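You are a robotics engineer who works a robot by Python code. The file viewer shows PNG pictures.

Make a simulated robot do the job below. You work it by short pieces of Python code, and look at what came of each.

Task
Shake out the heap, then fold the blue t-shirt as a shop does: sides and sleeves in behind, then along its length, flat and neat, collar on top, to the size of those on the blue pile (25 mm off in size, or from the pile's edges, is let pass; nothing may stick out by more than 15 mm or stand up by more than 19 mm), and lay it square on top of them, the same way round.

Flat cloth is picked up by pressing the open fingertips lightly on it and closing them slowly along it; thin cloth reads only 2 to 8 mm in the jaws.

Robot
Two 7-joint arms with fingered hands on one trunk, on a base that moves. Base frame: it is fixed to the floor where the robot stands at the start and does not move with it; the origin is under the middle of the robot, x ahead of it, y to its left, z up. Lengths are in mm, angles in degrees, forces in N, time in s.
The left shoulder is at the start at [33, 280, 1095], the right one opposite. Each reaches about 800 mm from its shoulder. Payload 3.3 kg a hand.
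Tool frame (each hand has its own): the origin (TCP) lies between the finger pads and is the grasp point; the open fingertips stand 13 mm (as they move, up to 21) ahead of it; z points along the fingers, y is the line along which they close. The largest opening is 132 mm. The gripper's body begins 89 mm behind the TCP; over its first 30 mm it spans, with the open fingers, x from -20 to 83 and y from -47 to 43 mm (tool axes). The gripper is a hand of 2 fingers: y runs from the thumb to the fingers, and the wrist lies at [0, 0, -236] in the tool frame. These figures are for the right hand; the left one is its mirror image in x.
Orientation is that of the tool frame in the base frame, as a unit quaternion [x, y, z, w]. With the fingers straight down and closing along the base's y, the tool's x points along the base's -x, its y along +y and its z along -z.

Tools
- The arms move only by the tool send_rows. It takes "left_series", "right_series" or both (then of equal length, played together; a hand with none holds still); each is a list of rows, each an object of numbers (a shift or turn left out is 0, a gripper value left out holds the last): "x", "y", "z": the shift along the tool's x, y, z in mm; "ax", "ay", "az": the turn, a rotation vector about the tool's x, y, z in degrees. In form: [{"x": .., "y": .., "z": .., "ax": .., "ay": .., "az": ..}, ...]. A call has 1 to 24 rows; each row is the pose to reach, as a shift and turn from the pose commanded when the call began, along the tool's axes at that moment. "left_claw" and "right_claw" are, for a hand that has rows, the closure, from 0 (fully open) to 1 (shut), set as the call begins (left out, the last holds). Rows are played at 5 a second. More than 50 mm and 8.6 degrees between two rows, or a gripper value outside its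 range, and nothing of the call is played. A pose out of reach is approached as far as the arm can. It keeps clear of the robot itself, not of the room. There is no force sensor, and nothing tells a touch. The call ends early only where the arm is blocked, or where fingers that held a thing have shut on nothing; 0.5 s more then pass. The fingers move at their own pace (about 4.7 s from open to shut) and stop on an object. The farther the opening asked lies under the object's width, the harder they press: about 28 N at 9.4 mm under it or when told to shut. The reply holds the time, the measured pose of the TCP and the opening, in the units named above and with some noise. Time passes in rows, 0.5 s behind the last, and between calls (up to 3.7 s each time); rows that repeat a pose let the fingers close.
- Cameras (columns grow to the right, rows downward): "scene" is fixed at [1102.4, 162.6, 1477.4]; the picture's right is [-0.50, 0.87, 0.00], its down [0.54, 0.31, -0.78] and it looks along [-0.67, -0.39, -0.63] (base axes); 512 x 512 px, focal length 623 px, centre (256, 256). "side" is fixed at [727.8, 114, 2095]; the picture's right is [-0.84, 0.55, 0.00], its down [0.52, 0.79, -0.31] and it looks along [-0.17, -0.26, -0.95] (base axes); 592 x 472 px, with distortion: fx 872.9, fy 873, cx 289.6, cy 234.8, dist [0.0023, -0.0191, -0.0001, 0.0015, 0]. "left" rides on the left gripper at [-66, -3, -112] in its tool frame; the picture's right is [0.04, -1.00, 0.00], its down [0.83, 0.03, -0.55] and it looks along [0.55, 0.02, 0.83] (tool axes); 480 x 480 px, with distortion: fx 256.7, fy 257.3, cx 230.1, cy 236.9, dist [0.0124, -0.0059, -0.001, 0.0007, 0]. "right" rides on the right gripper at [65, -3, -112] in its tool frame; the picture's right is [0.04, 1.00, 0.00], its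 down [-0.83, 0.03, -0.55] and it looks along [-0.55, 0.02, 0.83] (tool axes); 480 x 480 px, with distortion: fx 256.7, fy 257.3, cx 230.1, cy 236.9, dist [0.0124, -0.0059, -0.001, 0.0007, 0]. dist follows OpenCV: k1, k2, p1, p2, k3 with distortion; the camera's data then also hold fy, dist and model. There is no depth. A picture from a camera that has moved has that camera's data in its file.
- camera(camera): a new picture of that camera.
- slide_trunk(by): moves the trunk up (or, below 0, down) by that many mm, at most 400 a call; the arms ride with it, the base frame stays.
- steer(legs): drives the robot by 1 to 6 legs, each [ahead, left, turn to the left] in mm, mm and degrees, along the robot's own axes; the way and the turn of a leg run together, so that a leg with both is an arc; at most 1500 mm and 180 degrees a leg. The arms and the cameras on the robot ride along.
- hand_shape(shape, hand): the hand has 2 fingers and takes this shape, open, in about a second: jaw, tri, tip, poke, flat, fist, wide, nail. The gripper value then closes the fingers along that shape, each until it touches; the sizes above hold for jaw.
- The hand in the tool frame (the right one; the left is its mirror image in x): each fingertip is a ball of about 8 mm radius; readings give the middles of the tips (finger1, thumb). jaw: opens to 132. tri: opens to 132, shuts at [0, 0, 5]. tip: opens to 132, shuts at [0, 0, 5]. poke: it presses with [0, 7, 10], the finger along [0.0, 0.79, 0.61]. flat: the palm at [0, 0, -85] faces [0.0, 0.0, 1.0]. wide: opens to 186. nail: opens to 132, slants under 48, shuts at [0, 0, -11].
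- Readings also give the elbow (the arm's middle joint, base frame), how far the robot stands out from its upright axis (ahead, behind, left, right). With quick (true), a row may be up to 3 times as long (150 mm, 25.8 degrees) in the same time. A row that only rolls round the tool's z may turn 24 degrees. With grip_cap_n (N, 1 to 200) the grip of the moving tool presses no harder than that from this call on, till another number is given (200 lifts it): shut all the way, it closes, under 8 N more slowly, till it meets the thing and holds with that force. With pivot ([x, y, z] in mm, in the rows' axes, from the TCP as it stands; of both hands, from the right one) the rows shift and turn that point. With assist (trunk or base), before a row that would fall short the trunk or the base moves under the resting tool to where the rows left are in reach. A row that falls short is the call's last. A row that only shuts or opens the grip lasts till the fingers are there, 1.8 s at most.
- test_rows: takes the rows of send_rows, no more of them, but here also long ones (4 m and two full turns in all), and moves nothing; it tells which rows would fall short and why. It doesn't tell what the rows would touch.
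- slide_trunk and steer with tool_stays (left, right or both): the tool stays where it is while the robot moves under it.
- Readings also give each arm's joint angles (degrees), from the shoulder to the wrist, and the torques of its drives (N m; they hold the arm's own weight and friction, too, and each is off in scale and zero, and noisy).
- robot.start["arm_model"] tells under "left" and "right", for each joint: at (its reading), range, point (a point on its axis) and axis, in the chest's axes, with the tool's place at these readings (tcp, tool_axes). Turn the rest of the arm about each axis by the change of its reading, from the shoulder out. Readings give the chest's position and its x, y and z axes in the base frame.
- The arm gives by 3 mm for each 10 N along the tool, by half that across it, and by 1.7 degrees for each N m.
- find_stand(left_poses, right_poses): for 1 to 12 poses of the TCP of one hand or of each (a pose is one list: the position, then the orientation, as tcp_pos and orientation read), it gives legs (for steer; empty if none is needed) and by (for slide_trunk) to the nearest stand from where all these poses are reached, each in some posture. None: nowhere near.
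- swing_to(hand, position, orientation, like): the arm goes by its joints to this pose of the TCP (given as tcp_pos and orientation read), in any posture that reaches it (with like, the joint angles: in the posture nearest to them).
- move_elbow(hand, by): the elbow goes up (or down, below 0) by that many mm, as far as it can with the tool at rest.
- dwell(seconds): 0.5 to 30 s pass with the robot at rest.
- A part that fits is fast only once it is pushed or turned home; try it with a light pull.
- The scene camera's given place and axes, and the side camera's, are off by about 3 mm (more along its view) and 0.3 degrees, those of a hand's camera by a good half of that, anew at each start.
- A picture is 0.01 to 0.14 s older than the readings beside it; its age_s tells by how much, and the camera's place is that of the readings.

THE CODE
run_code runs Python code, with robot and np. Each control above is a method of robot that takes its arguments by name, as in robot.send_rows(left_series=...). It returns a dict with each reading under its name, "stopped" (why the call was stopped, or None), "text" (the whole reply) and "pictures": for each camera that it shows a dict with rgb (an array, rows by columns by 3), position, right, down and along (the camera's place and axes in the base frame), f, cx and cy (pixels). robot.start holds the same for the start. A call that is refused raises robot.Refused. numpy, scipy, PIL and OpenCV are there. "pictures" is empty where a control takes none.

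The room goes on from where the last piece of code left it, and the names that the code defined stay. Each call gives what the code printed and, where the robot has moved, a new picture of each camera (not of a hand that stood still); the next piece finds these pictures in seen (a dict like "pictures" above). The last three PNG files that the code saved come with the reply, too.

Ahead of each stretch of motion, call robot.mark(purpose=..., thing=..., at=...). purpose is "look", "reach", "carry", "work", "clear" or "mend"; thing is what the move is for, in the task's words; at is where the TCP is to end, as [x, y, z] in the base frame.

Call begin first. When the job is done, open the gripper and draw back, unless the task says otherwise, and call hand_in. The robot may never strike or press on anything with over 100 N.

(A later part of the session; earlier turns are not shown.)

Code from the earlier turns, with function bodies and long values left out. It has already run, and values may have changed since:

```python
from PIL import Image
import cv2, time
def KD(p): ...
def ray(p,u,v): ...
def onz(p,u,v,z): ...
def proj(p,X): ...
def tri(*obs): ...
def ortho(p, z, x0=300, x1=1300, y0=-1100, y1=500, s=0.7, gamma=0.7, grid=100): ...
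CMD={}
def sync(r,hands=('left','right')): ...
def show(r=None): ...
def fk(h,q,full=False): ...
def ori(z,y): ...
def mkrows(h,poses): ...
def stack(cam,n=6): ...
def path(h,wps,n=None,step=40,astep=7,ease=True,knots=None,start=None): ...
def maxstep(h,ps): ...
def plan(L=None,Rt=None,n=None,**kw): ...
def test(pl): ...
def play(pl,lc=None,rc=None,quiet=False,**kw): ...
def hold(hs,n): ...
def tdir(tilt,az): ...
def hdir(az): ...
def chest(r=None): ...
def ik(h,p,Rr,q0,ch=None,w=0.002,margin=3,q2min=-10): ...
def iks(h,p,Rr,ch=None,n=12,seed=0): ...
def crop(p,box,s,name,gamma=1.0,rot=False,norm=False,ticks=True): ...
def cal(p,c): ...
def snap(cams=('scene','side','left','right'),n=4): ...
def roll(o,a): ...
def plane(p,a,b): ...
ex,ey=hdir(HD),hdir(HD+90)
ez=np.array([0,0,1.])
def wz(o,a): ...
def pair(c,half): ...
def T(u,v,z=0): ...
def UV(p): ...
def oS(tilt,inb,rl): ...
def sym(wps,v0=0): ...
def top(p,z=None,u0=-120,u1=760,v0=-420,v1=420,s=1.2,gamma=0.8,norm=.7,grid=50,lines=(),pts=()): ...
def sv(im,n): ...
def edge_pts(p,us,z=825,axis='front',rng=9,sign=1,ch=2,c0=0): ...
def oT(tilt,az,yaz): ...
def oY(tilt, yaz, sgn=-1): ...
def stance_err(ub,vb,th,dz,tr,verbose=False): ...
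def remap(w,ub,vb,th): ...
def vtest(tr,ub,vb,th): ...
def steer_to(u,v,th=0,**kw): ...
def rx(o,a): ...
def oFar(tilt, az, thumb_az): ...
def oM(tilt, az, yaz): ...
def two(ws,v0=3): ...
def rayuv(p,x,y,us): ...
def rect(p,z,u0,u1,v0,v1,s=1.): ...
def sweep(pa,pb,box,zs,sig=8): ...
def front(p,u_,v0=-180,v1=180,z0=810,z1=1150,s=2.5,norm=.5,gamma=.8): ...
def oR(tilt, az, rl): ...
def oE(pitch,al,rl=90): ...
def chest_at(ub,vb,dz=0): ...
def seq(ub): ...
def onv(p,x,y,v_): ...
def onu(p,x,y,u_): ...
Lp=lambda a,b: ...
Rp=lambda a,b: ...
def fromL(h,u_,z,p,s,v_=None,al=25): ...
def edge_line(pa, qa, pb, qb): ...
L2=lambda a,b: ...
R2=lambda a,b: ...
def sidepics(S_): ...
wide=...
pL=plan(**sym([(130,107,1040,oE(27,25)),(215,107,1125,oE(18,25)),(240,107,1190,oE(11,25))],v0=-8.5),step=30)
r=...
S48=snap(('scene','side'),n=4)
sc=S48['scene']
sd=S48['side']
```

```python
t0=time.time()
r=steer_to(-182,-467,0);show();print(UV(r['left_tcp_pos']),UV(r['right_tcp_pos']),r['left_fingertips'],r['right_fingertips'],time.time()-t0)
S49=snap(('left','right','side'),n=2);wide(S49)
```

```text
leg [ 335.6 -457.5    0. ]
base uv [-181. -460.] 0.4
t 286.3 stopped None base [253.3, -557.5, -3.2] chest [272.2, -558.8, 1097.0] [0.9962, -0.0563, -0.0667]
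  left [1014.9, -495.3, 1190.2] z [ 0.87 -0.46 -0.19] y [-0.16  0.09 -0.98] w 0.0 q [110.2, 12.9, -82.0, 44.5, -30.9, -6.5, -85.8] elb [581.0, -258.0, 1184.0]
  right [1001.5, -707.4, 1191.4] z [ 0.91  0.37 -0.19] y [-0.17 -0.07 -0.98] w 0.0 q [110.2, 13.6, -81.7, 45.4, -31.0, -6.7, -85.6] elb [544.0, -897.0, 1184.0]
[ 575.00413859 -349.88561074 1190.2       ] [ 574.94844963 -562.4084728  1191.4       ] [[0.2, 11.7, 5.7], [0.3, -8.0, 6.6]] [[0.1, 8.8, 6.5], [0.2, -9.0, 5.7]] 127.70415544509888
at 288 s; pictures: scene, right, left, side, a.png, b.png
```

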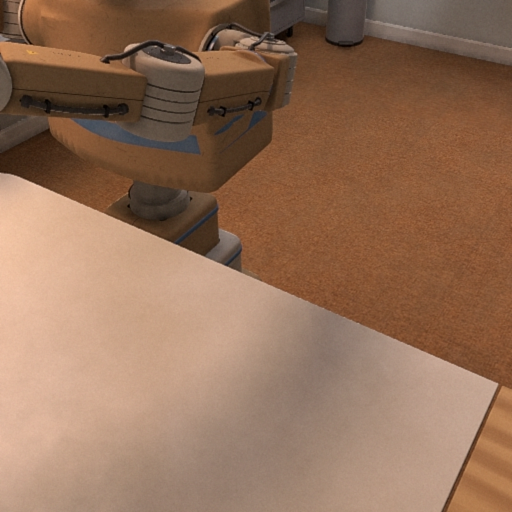

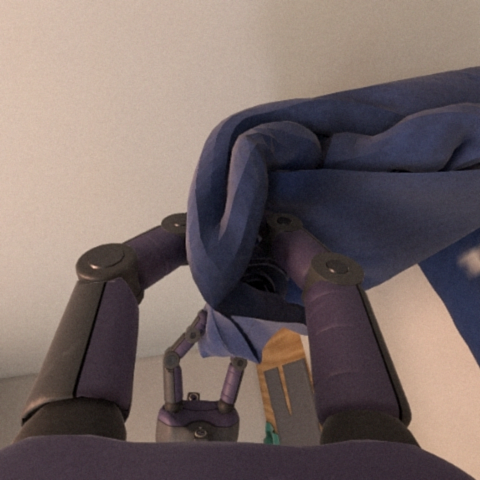

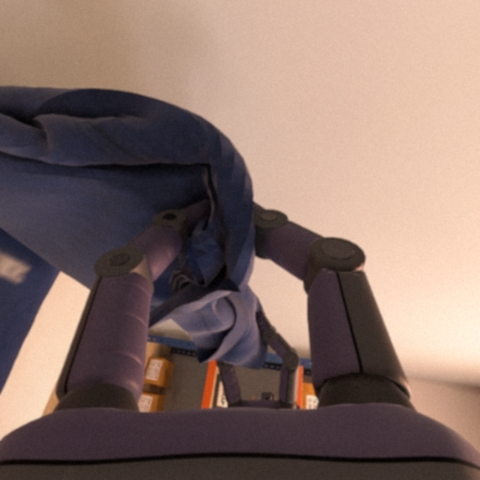

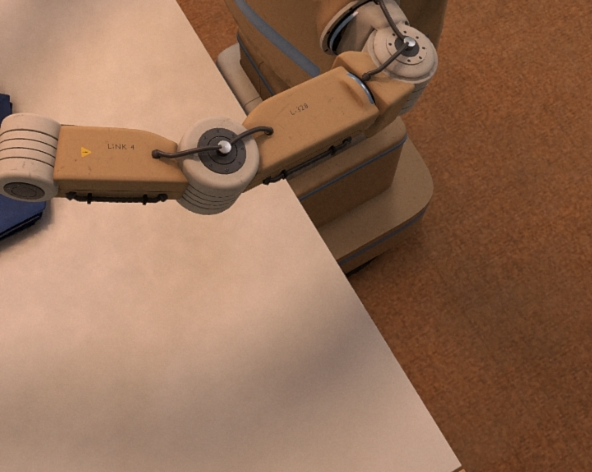

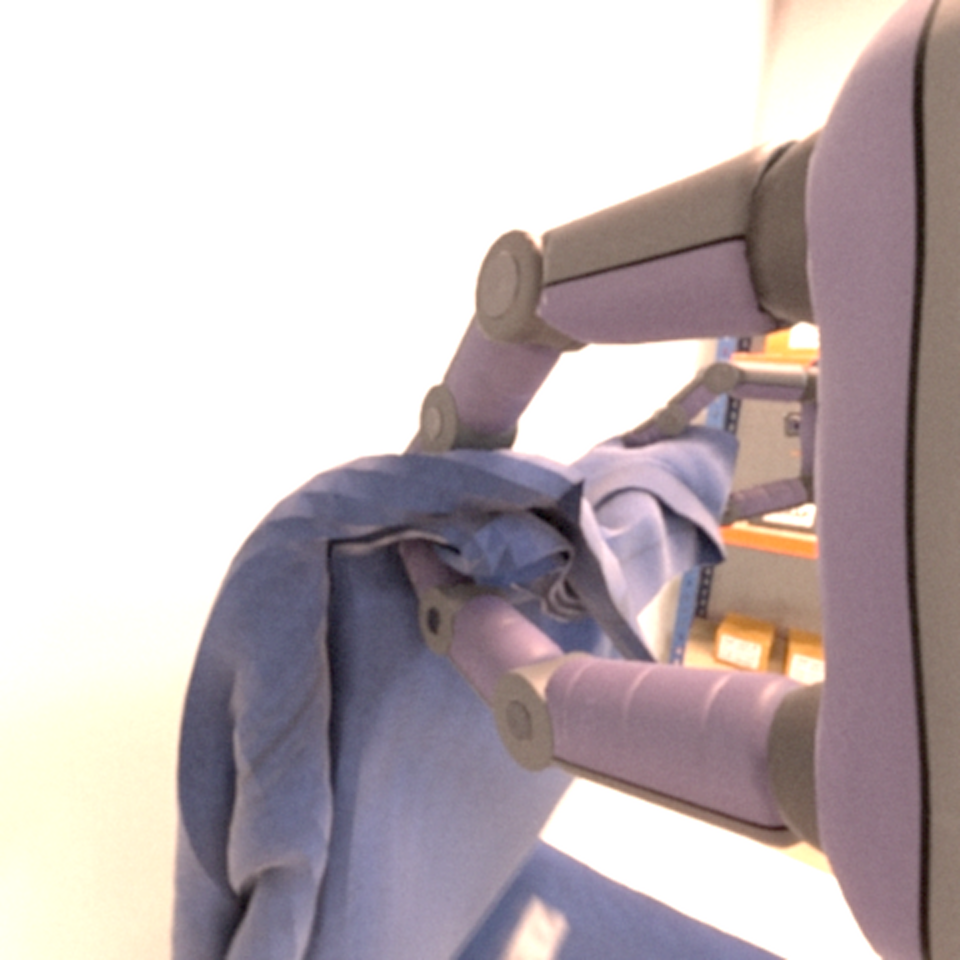

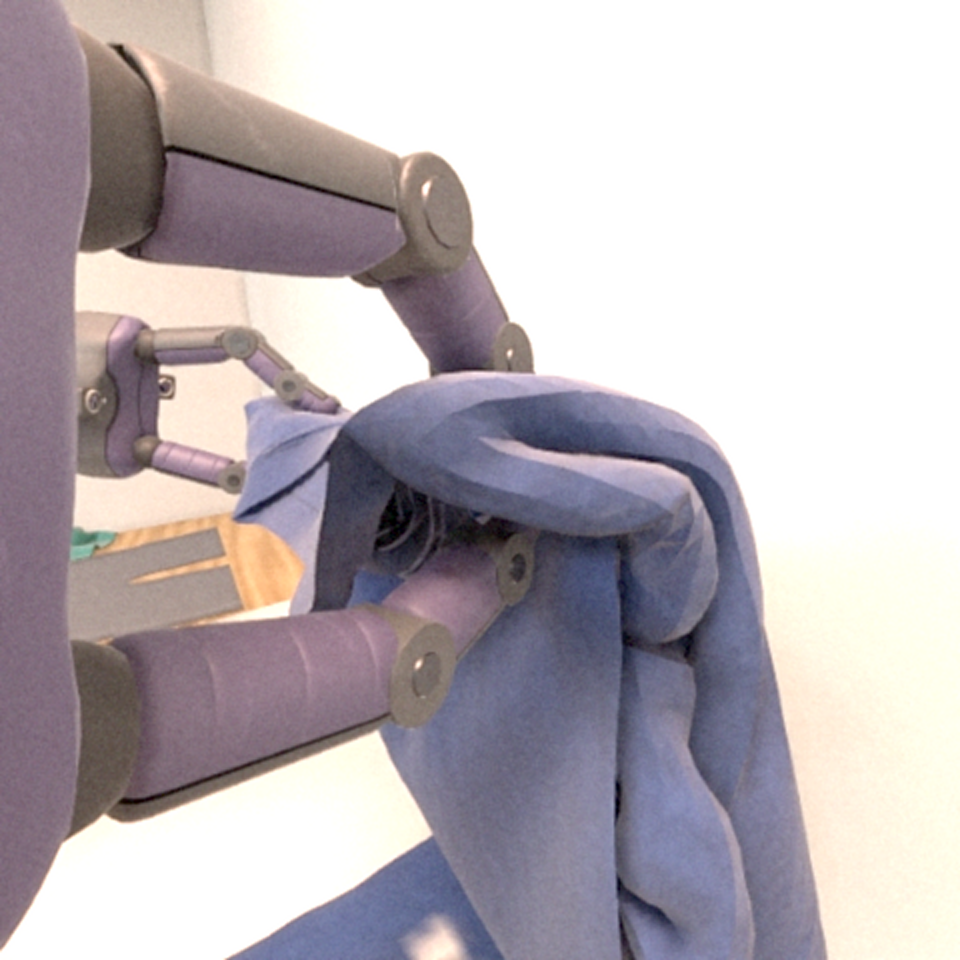

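```python
lf,rt=S49['left'],S49['right']
print('right edge',[UV(onz(lf,*Lp(*q),856)).round() for q in ((541,840),(660,897),(790,958))])
print('left edge',[UV(onz(rt,*Rp(*q),856)).round() for q in ((432,836),(330,895),(225,958))])
lay=[(581,5,107,1140,0,oE(11,25)),(579,5,107,1104,0,oE(12,25)),(556,4,107,1068,0,oE(17,25)),(500,3,107,1015,0,oE(25,25)),(440,2,108,955,0,oE(32,25)),(400,2,109,905,0,oE(37,25))]
def two2(ws):
    L=[];Rr=[]
    for u_,du,vc,hv,z,os_ in ws:
        L.append((T(u_-du,vc+hv,z),os_[0]));Rr.append((T(u_+du,vc-hv,z),os_[1]))
    return dict(L=L,Rt=Rr)
pT=plan(**two2([(581,5,-465,107,1140,oE(11,25)),(579,5,-466,107,1104,oE(12,25)),(556,4,-467,107,1068,oE(17,25)),(500,3,-470,107,1015,oE(25,25)),(440,2,-473,108,955,oE(32,25)),(400,2,-475,109,905,oE(37,25)),(380,2,-476,110,882,oE(40,25))]),step=30);r=test(pT)
```

```text
right edge [array([ 633., -607.,  856.]), array([ 537., -613.,  856.]), array([ 452., -619.,  856.])]
left edge [array([ 625., -339.,  856.]), array([ 546., -339.,  856.]), array([ 479., -341.,  856.])]
TEST 16 rows: every row is in reach
left fingertips at the last pose, as now bent (base frame): [[816.0, -498.0, 869.0], [827.0, -504.0, 884.0]]
right fingertips at the last pose, as now bent (base frame): [[808.0, -720.0, 871.0], [818.0, -716.0, 884.0]]
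at 288 s; pictures: scene, side
```

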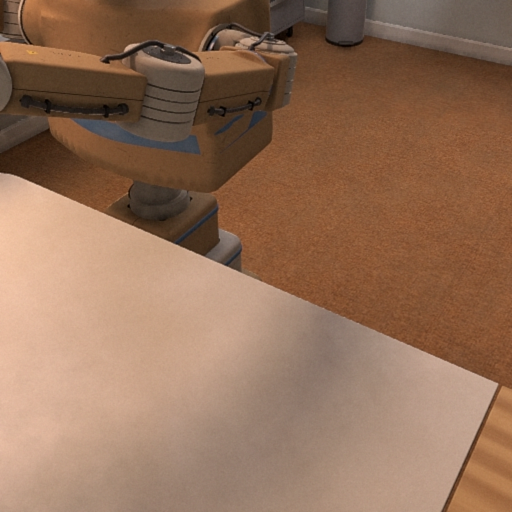

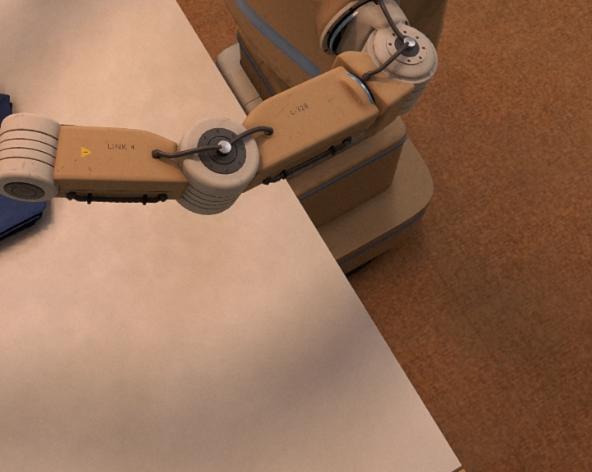

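```python
pT=plan(**two2([(583,5,-468,107,1145,oE(11,25)),(582,5,-469,107,1102,oE(12,25)),(550,4,-470,107,1078,oE(17,25)),(497,3,-473,107,1026,oE(26,25))]),step=20);r=test(pT)
if 'every row' in r['text']:
    t0=time.time();r=play(pT);print(r['left_fingertips'],r['right_fingertips'],time.time()-t0)
    S50=snap(('left','right'),n=2);wide(S50)
```

```text
TEST 13 rows: every row is in reach
left fingertips at the last pose, as now bent (base frame): [[934.0, -507.0, 1012.0], [942.0, -511.0, 1030.0]]
right fingertips at the last pose, as now bent (base frame): [[928.0, -721.0, 1015.0], [936.0, -718.0, 1031.0]]
t 291.4 stopped None base [253.1, -557.3, -3.2] chest [272.0, -559.6, 1097.0] [0.9962, -0.056, -0.0667]
  left [934.6, -506.7, 1026.2] z [ 0.79 -0.43 -0.44] y [-0.38  0.21 -0.9 ] w 0.0 q [99.5, 24.0, -82.3, 78.5, -41.3, -24.5, -73.3] elb [582.0, -203.0, 1130.0]
  right [926.6, -721.0, 1025.4] z [ 0.84  0.33 -0.44] y [-0.41 -0.16 -0.9 ] w 0.0 q [99.3, 28.5, -82.4, 79.8, -40.8, -22.5, -74.6] elb [531.0, -969.0, 1128.0]
  err left [ 1.6 -0.4  0.2] 0.1
  err right [ 1.  -0.7 -0.6] 0.3
[[0.3, 12.0, 7.2], [0.2, -7.0, 4.9]] [[0.1, 8.8, 6.5], [0.3, -9.4, 4.8]] 170.46430206298828
at 292 s; pictures: scene, right, left, side, a.png, b.png
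```

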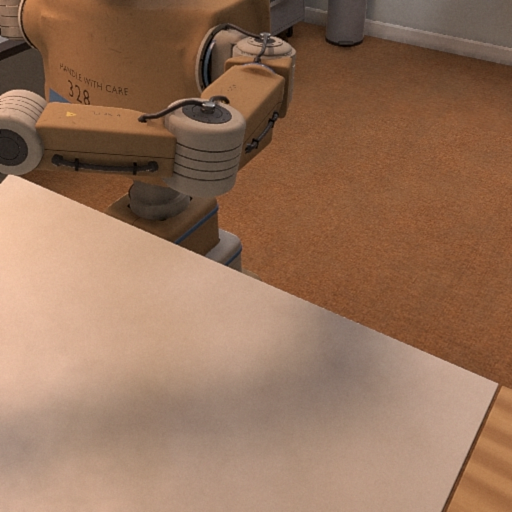

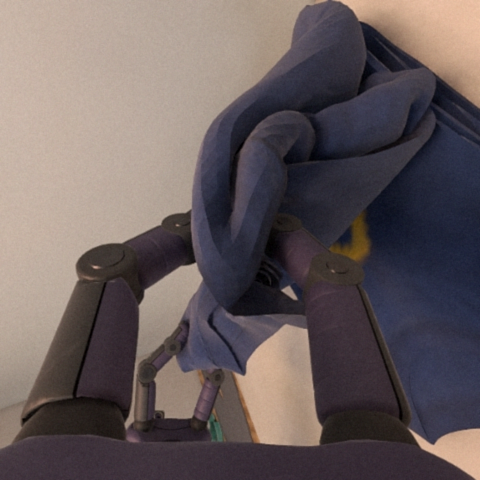

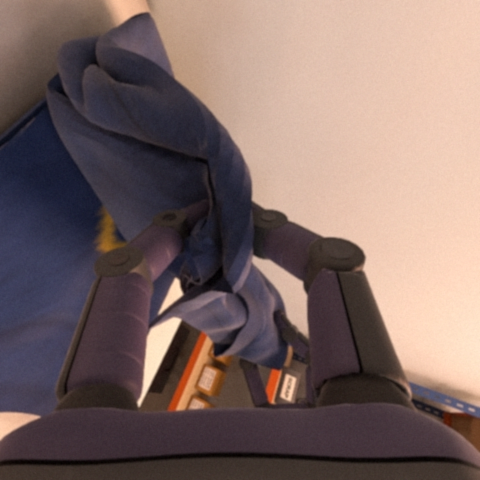

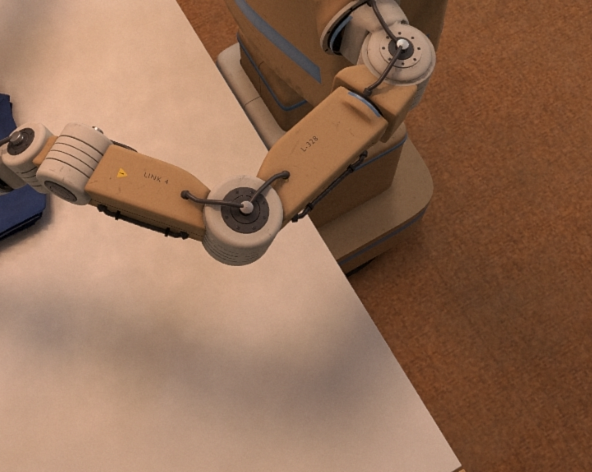

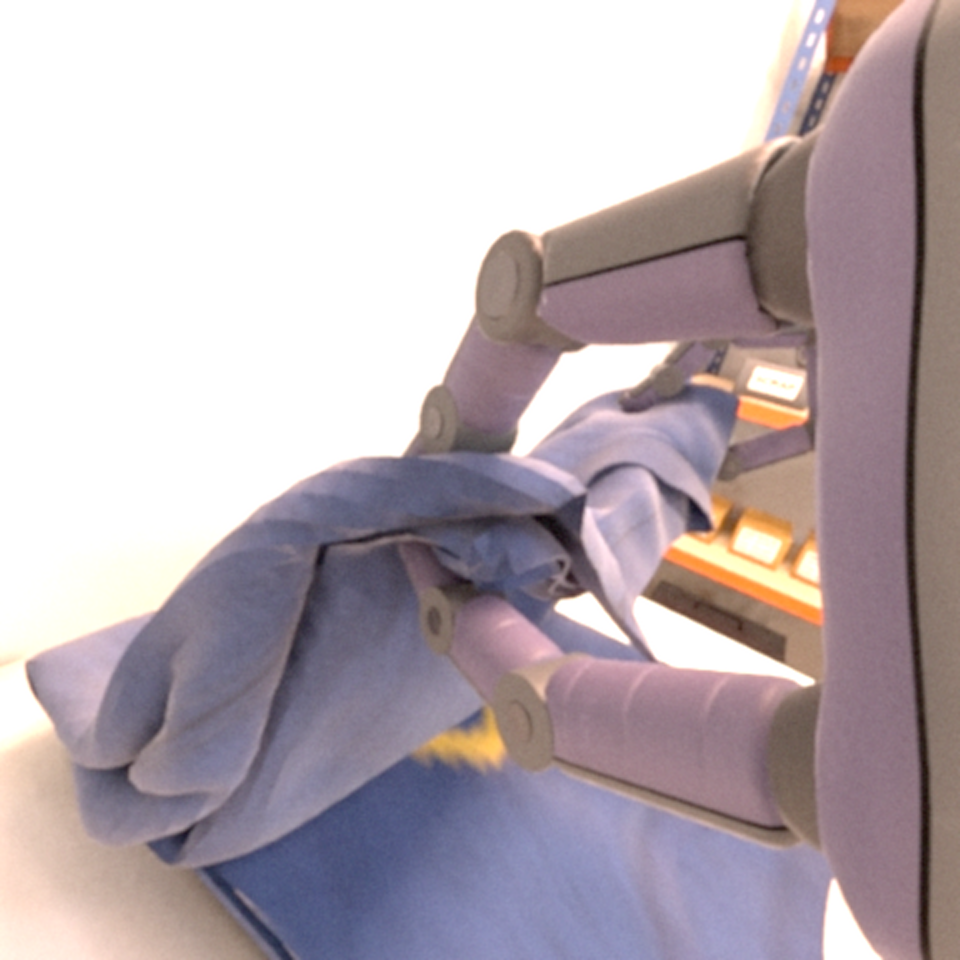

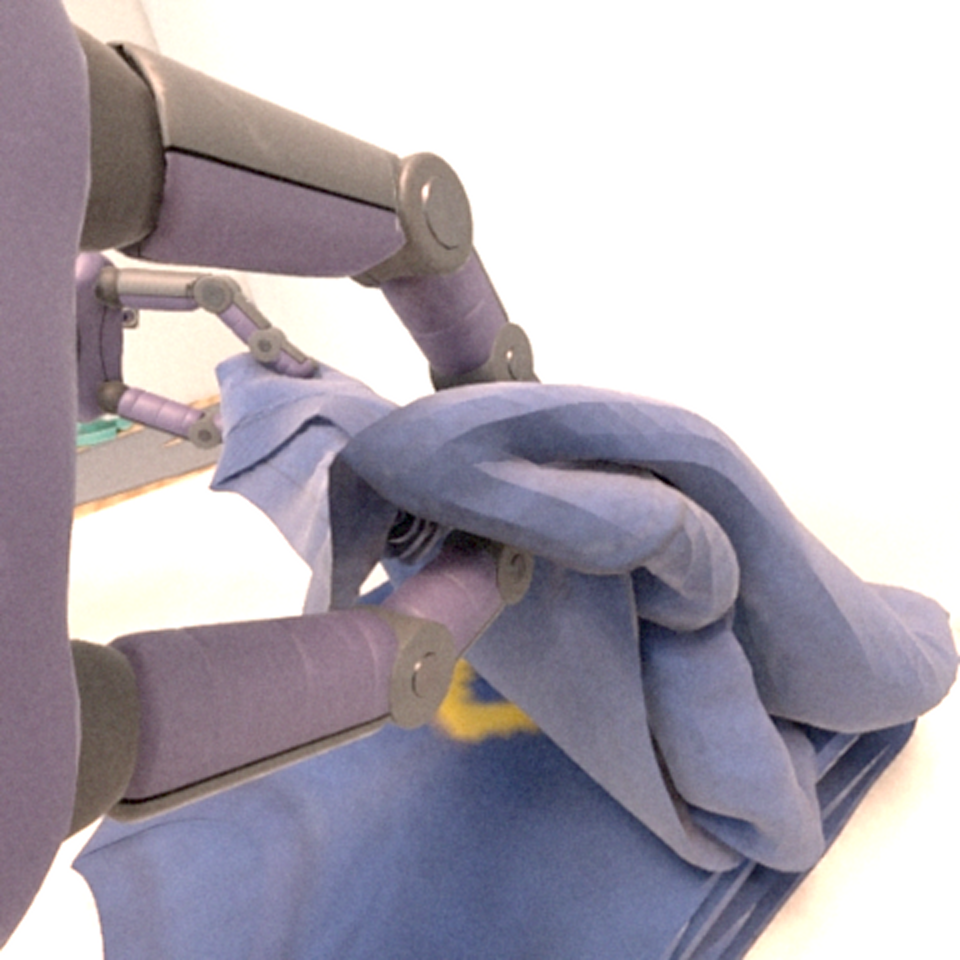

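```python
lf,rt=S50['left'],S50['right']
for z in (865,875,885): print(z,'L corner',UV(onz(lf,*Lp(28,668),z)).round(),'R corner',UV(onz(rt,*Rp(957,655),z)).round())
for z in (822,840,858): print(z,'pile far R',UV(onz(rt,*Rp(916,722),z)).round(),'tipL',UV(onz(rt,*Rp(74,865),z)).round())
print('pile left edge',[UV(onz(lf,*Lp(*q),857)).round() for q in ((205,868),(295,955))],'right edge',[UV(onz(rt,*Rp(*q),857)).round() for q in ((715,878),(662,955))])
crop(lf,(0,0,200,150),5,'a.png',.7,norm=.55);crop(rt,(280,0,480,170),5,'b.png',.7,norm=.5)
for f in ('a.png','b.png'): Image.open(f).rotate(90 if f=='a.png' else -90,expand=True).save(f)
```

```text
865 L corner [ 682. -333.  865.] R corner [ 677. -626.  865.]
875 L corner [ 671. -330.  875.] R corner [ 666. -628.  875.]
885 L corner [ 659. -327.  885.] R corner [ 655. -631.  885.]
822 pile far R [ 669. -617.  822.] tipL [ 298. -385.  822.]
840 pile far R [ 653. -622.  840.] tipL [ 308. -406.  840.]
858 pile far R [ 637. -626.  858.] tipL [ 318. -427.  858.]
pile left edge [array([ 547., -338.,  857.]), array([ 500., -341.,  857.])] right edge [array([ 528., -609.,  857.]), array([ 497., -611.,  857.])]
at 292 s; pictures: a.png, b.png
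```

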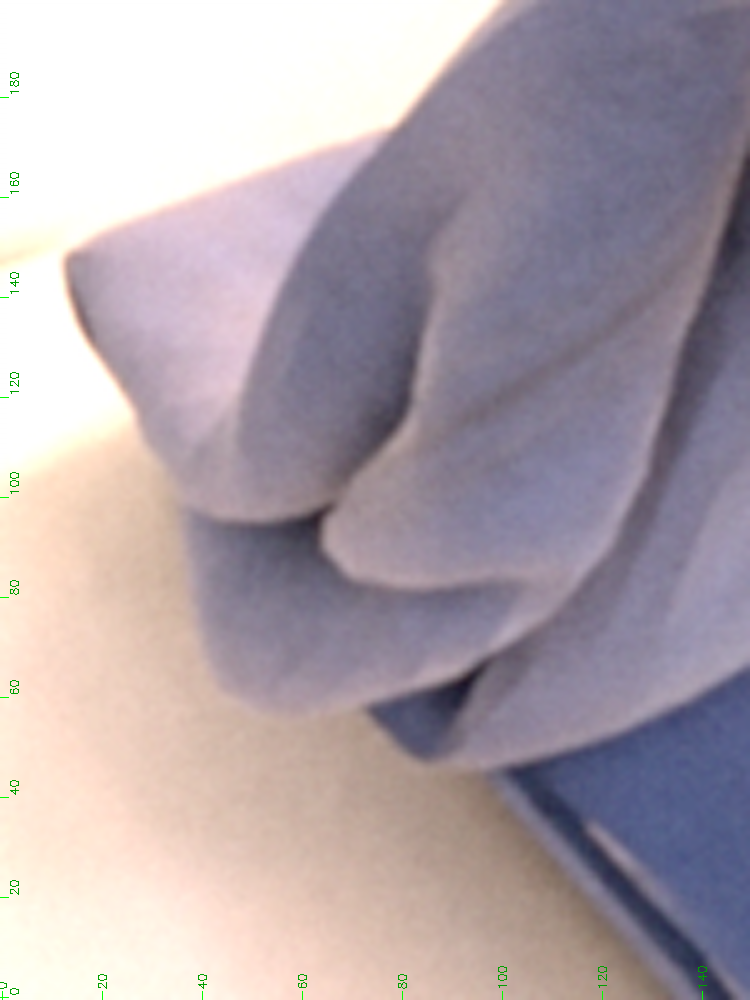

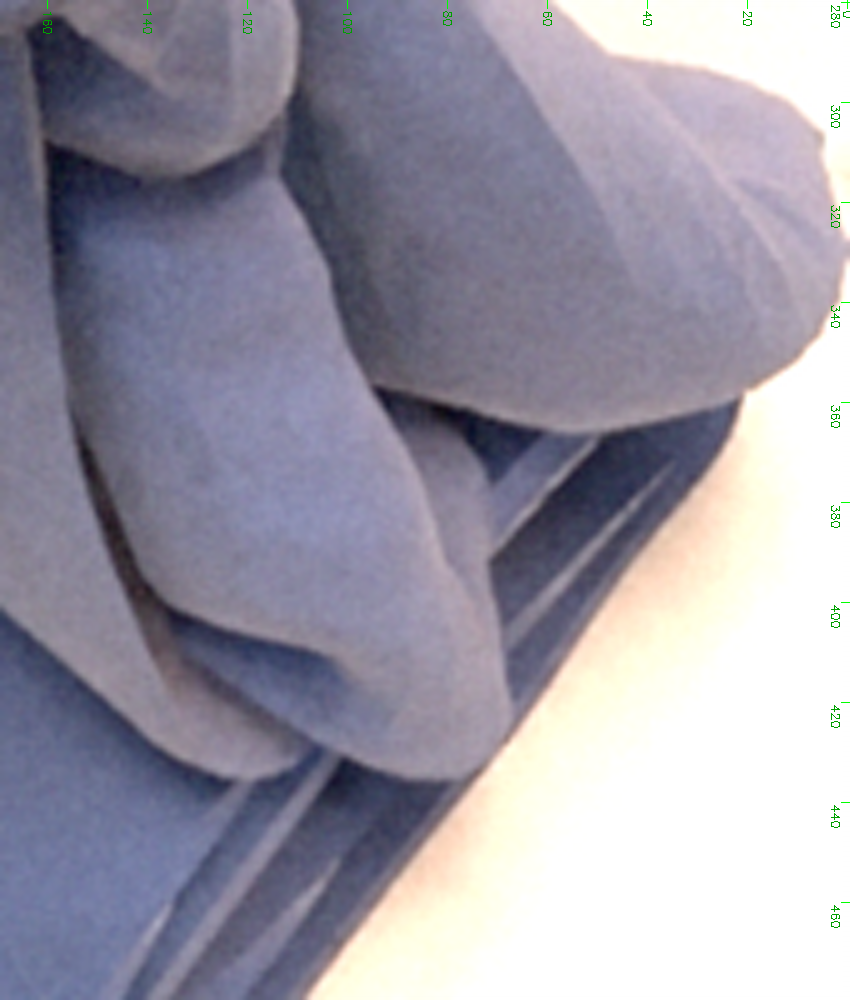

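```python
pT=plan(**two2([(437,3,-476,108,965,oE(35,25)),(394,3,-478,110,920,oE(42,25)),(384,3,-479,110,900,oE(44,25)),(383,3,-479,110,886,oE(44,25))]),step=20);r=test(pT)
if 'every row' in r['text']:
    t0=time.time();r=play(pT);print(r['left_fingertips'],r['right_fingertips'],time.time()-t0)
    S51=snap(('left','right'),n=2);wide(S51)
```

```text
TEST 12 rows: every row is in reach
left fingertips at the last pose, as now bent (base frame): [[817.0, -501.0, 872.0], [828.0, -507.0, 887.0]]
right fingertips at the last pose, as now bent (base frame): [[811.0, -724.0, 875.0], [822.0, -719.0, 888.0]]
t 294.6 stopped None base [253.1, -557.3, -3.2] chest [271.3, -559.6, 1097.1] [0.9962, -0.056, -0.0661]
  left [819.8, -503.1, 886.3] z [ 0.63 -0.34 -0.7 ] y [-0.61  0.33 -0.72] w 0.0 q [92.4, 25.4, -84.5, 98.5, -60.0, -32.5, -52.9] elb [582.0, -197.0, 1094.0]
  right [812.4, -722.8, 885.8] z [ 0.67  0.26 -0.7 ] y [-0.65 -0.26 -0.72] w 0.0 q [92.4, 33.0, -85.0, 101.2, -57.5, -29.9, -56.9] elb [522.0, -989.0, 1094.0]
  err left [ 0.7 -1.   0.3] 0.1
  err right [ 1.1 -0.7 -0.2] 0.3
[[0.3, 12.0, 7.2], [0.2, -7.0, 4.9]] [[0.1, 8.8, 6.5], [0.3, -9.4, 4.8]] 111.13740348815918
at 298 s; pictures: scene, right, left, side, a.png, b.png
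```

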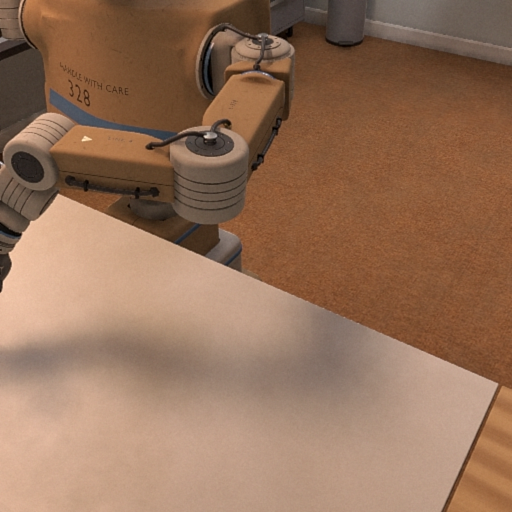

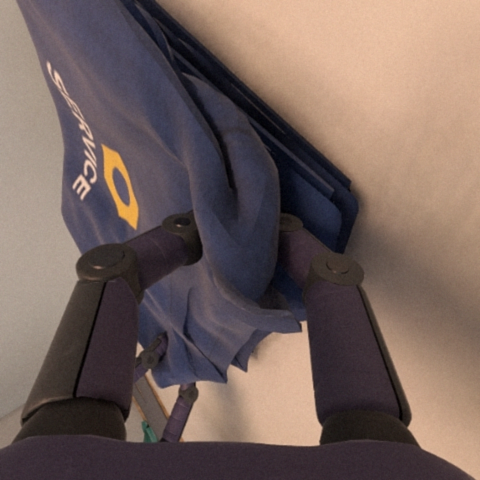

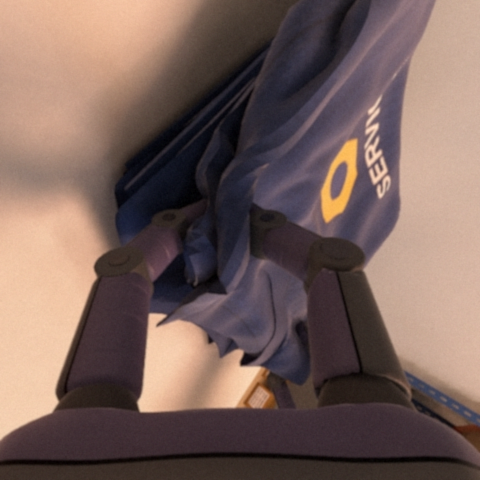

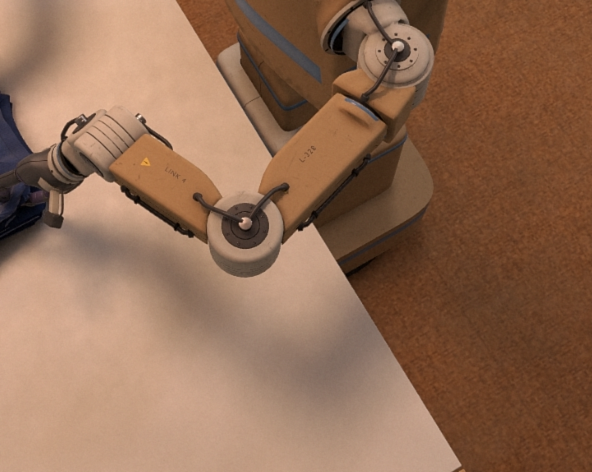

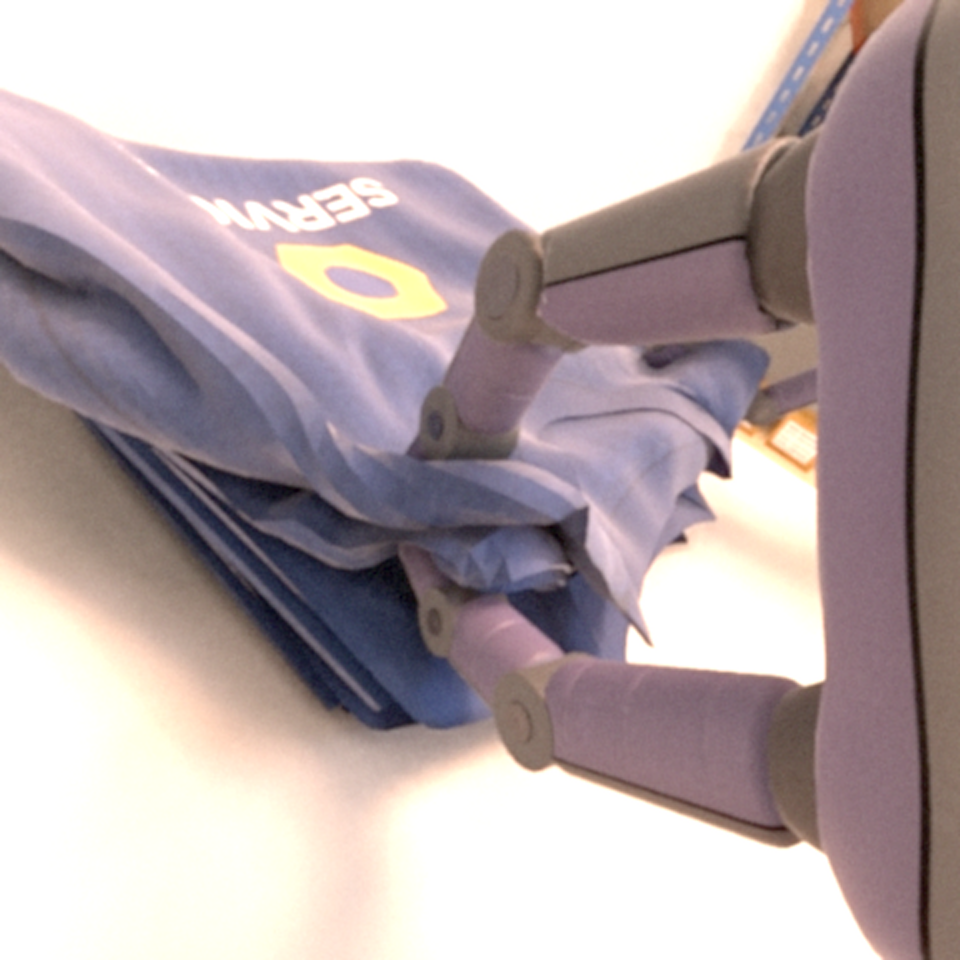

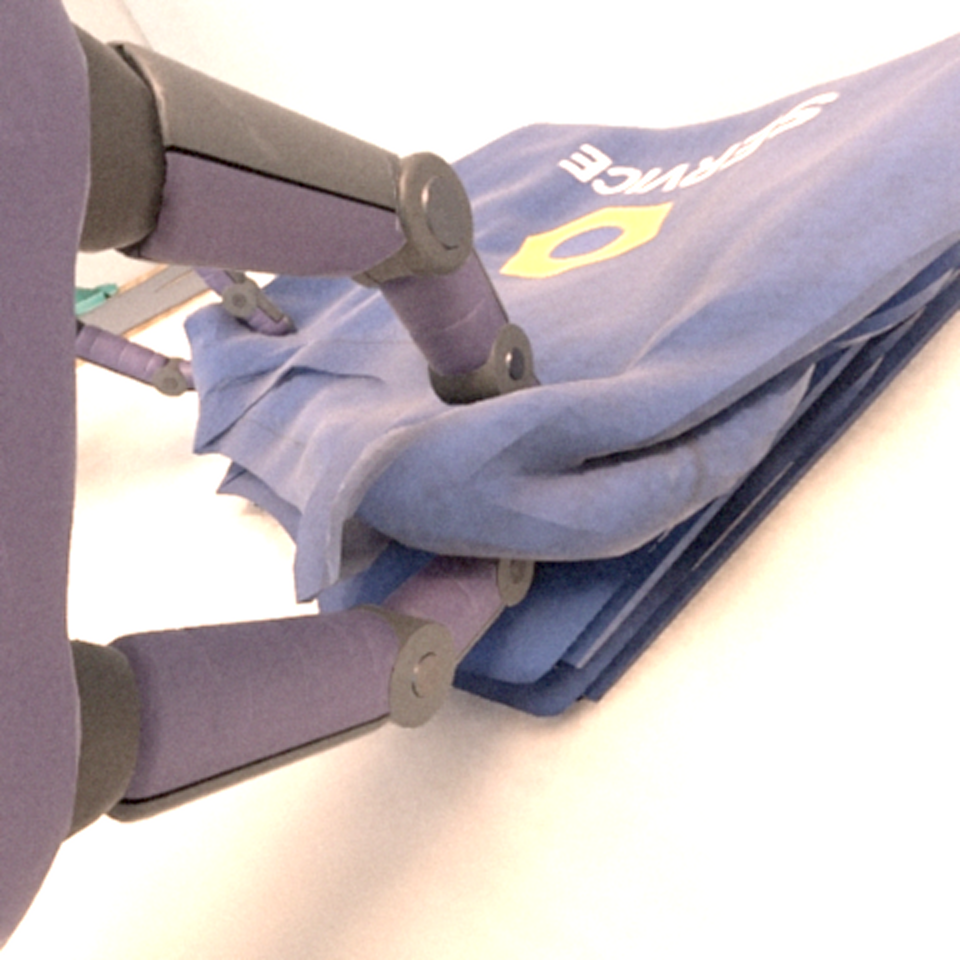

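```python
lf,rt=S51['left'],S51['right']
for nm,a,b in [('hex',(362,281),(592,242)),('Ltip',(650,643),(195,452)),('Rtip',(730,476),(298,600)),('S',(375,188),(822,103))]:
    X=tri((lf,*Lp(*a)),(rt,*Rp(*b)));print(nm,X[1],UV(X[0]).round())
for z in (852,858): print('pile R tip',UV(onz(lf,*Lp(715,520),z)).round(),'pile L tip',UV(onz(rt,*Rp(218,491),z)).round(),'L sh',UV(onz(lf,*Lp(425,722),z)).round(),'R sh',UV(onz(rt,*Rp(530,683),z)).round())
for z in (880,890): print('far R corner',UV(onz(lf,*Lp(432,162),z)).round(),'far L corner',UV(onz(rt,*Rp(530,125),z)).round())
```

```text
hex [1.5, 1.5] [ 528. -480.  868.]
Ltip [1.2, 1.2] [ 317. -404.  866.]
Rtip [1.5, 1.5] [ 325. -551.  865.]
S [2.1, 2.1] [ 601. -551.  891.]
pile R tip [ 319. -527.  852.] pile L tip [ 314. -427.  852.] L sh [ 349. -344.  852.] R sh [ 356. -615.  852.]
pile R tip [ 320. -513.  858.] pile L tip [ 315. -440.  858.] L sh [ 348. -340.  858.] R sh [ 355. -618.  858.]
far R corner [ 747. -774.  880.] far L corner [ 739. -203.  880.]
far R corner [ 698. -716.  890.] far L corner [ 693. -259.  890.]
at 298 s; pictures: none, as the robot has not moved
```

```python
o=oE(44,25);t0=time.time()
p1=plan(**two2([(380,2,-478,110,885,o)]),n=2,ease=False)
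r=play(p1,quiet=True)
robot.mark(purpose='clear',thing="folded t-shirt on the pile",at=T(300,-365,915).round().tolist())
p2={}
for h,oo in (('left',o[0]),('right',o[1])):
    c=CMD[h][0];cc=-oo.apply([0,1,0])
    p2[h]=[(c+cc*s+ex*du+ez*dz,oo) for s,du,dz in [(1,0,0),(3.5,0,-1),(6,0,-2),(9,-1,-3),(11.5,-5,-3),(13,-13,-3),(13,-25,-3),(13,-40,-3),(13,-57,-2),(13,-75,3),(13,-88,14)]]
r=test(p2)
if 'every row' in r['text']:
    r=play(p2,lc=.76,rc=.76);print(r['left_fingertips'],r['right_fingertips'],time.time()-t0)
    S52=snap(('left','right'),n=2);wide(S52)
```

```text
TEST 11 rows: every row is in reach
left fingertips at the last pose, as now bent (base frame): [[735.0, -499.0, 894.0], [746.0, -504.0, 910.0]]
right fingertips at the last pose, as now bent (base frame): [[727.0, -713.0, 897.0], [738.0, -709.0, 911.0]]
t 308.6 stopped None base [253.1, -557.3, -3.2] chest [270.7, -559.5, 1097.0] [0.9963, -0.056, -0.0655]
  left [738.5, -499.7, 907.8] z [ 0.63 -0.34 -0.7 ] y [-0.61  0.33 -0.72] w 31.9 q [102.8, 25.6, -90.4, 120.7, -71.4, -34.0, -24.3] elb [578.0, -195.0, 1141.0]
  right [728.6, -713.0, 908.0] z [ 0.67  0.26 -0.7 ] y [-0.65 -0.25 -0.72] w 32.2 q [100.3, 34.4, -87.3, 124.2, -71.1, -33.3, -30.0] elb [516.0, -995.0, 1128.0]
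  err left [ 1.3  0.1 -0.6] 0.1
  err right [ 0.7 -1.  -0.4] 0.1
[[-0.6, 23.9, 4.9], [0.6, -23.1, 5.0]] [[-0.1, 24.0, 5.1], [0.2, -24.7, 5.1]] 493.1547338962555
at 309 s; pictures: scene, right, left, side, a.png, b.png
```

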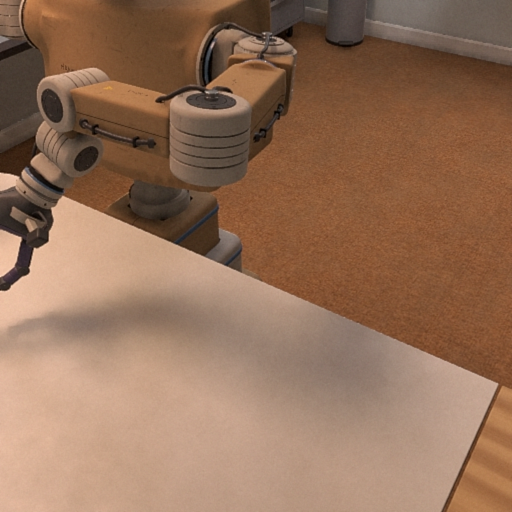

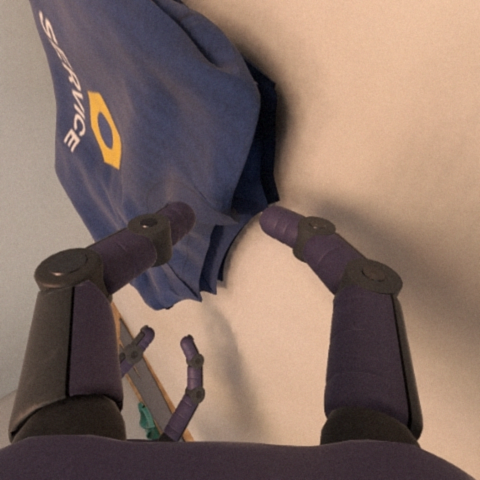

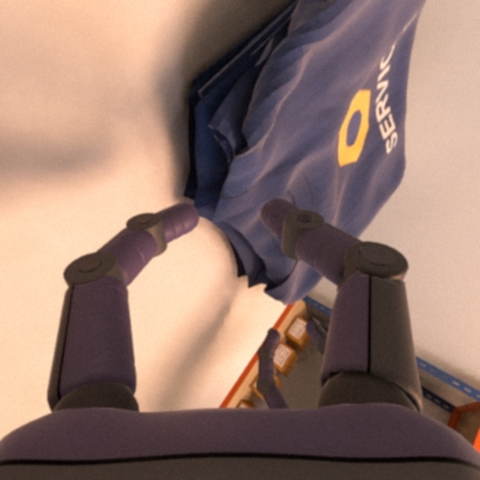

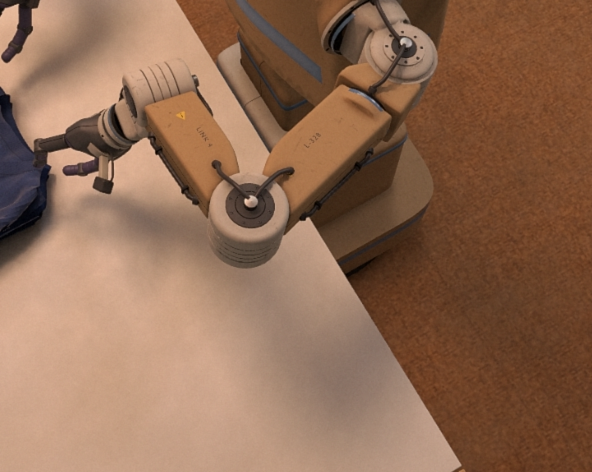

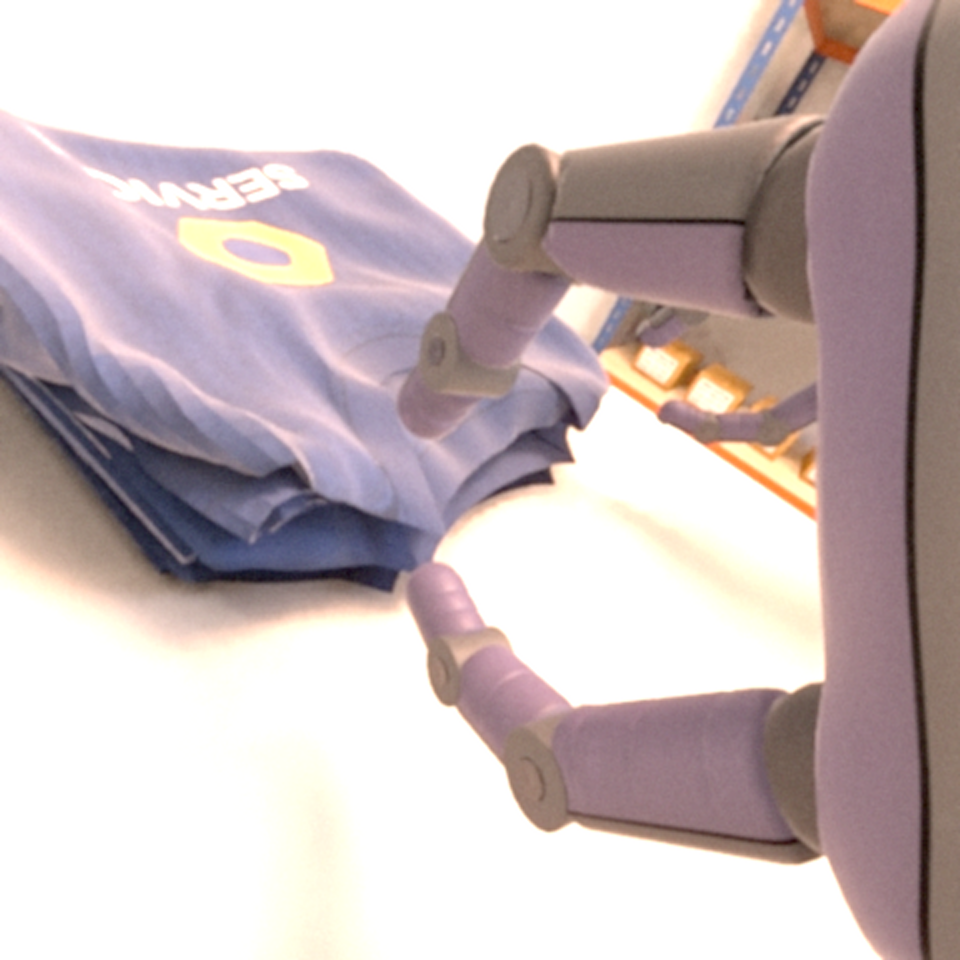

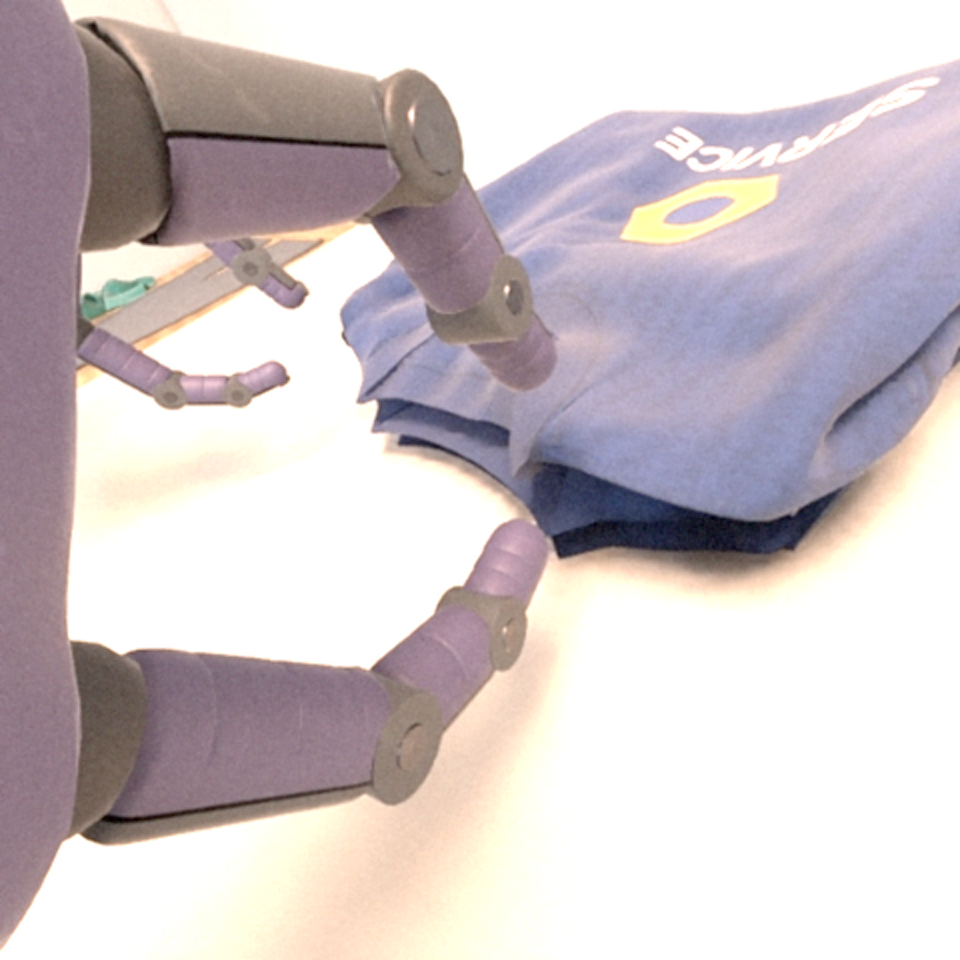

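```python
pK=plan(**two2([(335,0,-476,100,980,oE(55,18)),(425,0,-475,88,1045,oE(70,8))]),step=30);r=test(pK)
if 'every row' in r['text']:
    t0=time.time()
    robot.mark(purpose='look',thing="folded t-shirt on the pile",at=T(425,-387,1045).round().tolist())
    r=play(pK,lc=.2,rc=.2);print(time.time()-t0)
    S53=snap(('left','right'),n=4)
    kw=dict(u0=280,u1=710,v0=-670,v1=-280,s=2.2,grid=25)
    sv(top(S53['left'],z=880,norm=.55,lines=(-339,-609),**kw),'a.png');sv(top(S53['right'],z=880,norm=.45,lines=(-339,-609),**kw),'b.png')
```

```text
TEST 9 rows: left hand would fall short: row 8, 9 (row 8: the arm would meet the robot's body; short by 22.0 mm and 3.0 degrees; the last pose is in reach with the trunk moved by 50.0 mm; with assist the robot looks for a place from which the rows are in reach)
right hand would fall short: row 8, 9 (row 8: the arm would meet the robot's body; short by 8.0 mm and 1.0 degrees; another posture of the arm reaches the last pose; with assist the robot looks for a place from which the rows are in reach)
left fingertips at the last pose, as now bent (base frame): [[844.0, -519.0, 1032.0], [888.0, -528.0, 1048.0]]
right fingertips at the last pose, as now bent (base frame): [[832.0, -701.0, 1031.0], [877.0, -698.0, 1048.0]]
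at 309 s; pictures: scene, side
```

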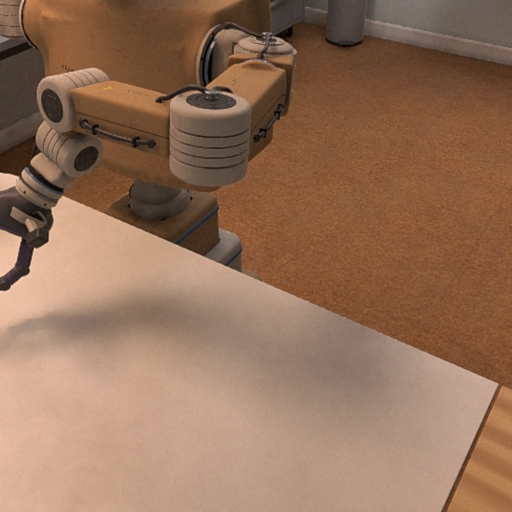

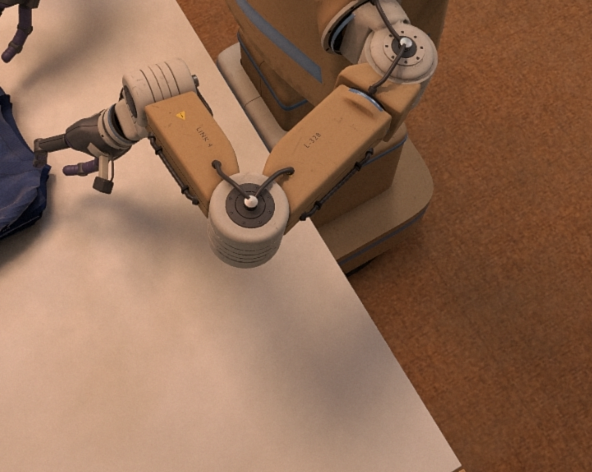

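```python
pK=plan(**two2([(340,0,-476,108,975,oE(53,20)),(425,0,-475,105,1035,oE(64,15))]),step=30);r=test(pK)
if 'every row' in r['text']:
    t0=time.time()
    robot.mark(purpose='look',thing="folded t-shirt on the pile",at=T(425,-370,1035).round().tolist())
    r=play(pK,lc=.2,rc=.2);print(time.time()-t0)
    S53=snap(('left','right'),n=4)
    kw=dict(u0=280,u1=710,v0=-670,v1=-280,s=2.2,grid=25)
    sv(top(S53['left'],z=880,norm=.55,lines=(-339,-609),**kw),'a.png');sv(top(S53['right'],z=880,norm=.45,lines=(-339,-609),**kw),'b.png')
```

```text
TEST 9 rows: every row is in reach
left fingertips at the last pose, as now bent (base frame): [[847.0, -500.0, 1020.0], [888.0, -514.0, 1041.0]]
right fingertips at the last pose, as now bent (base frame): [[833.0, -720.0, 1019.0], [875.0, -712.0, 1040.0]]
t 312.2 stopped None base [253.1, -557.3, -3.2] chest [271.7, -559.5, 1097.6] [0.9962, -0.056, -0.0662]
  left [865.4, -506.6, 1033.9] z [ 0.42 -0.14 -0.9 ] y [-0.85  0.29 -0.44] w 104.1 q [128.3, -12.5, -133.8, 35.9, -59.7, 45.5, -45.3] elb [538.0, -377.0, 1241.0]
  right [852.6, -715.9, 1034.3] z [ 0.43  0.09 -0.9 ] y [-0.88 -0.18 -0.44] w 105.0 q [126.5, -6.1, -121.6, 35.5, -71.1, 35.2, -57.2] elb [522.0, -799.0, 1241.0]
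  err left [ 1.5 -0.6 -1.1] 0.2
  err right [ 1.9 -0.4 -0.7] 0.3
4.673846244812012
at 312 s; pictures: scene, right, left, side, a.png, b.png
```

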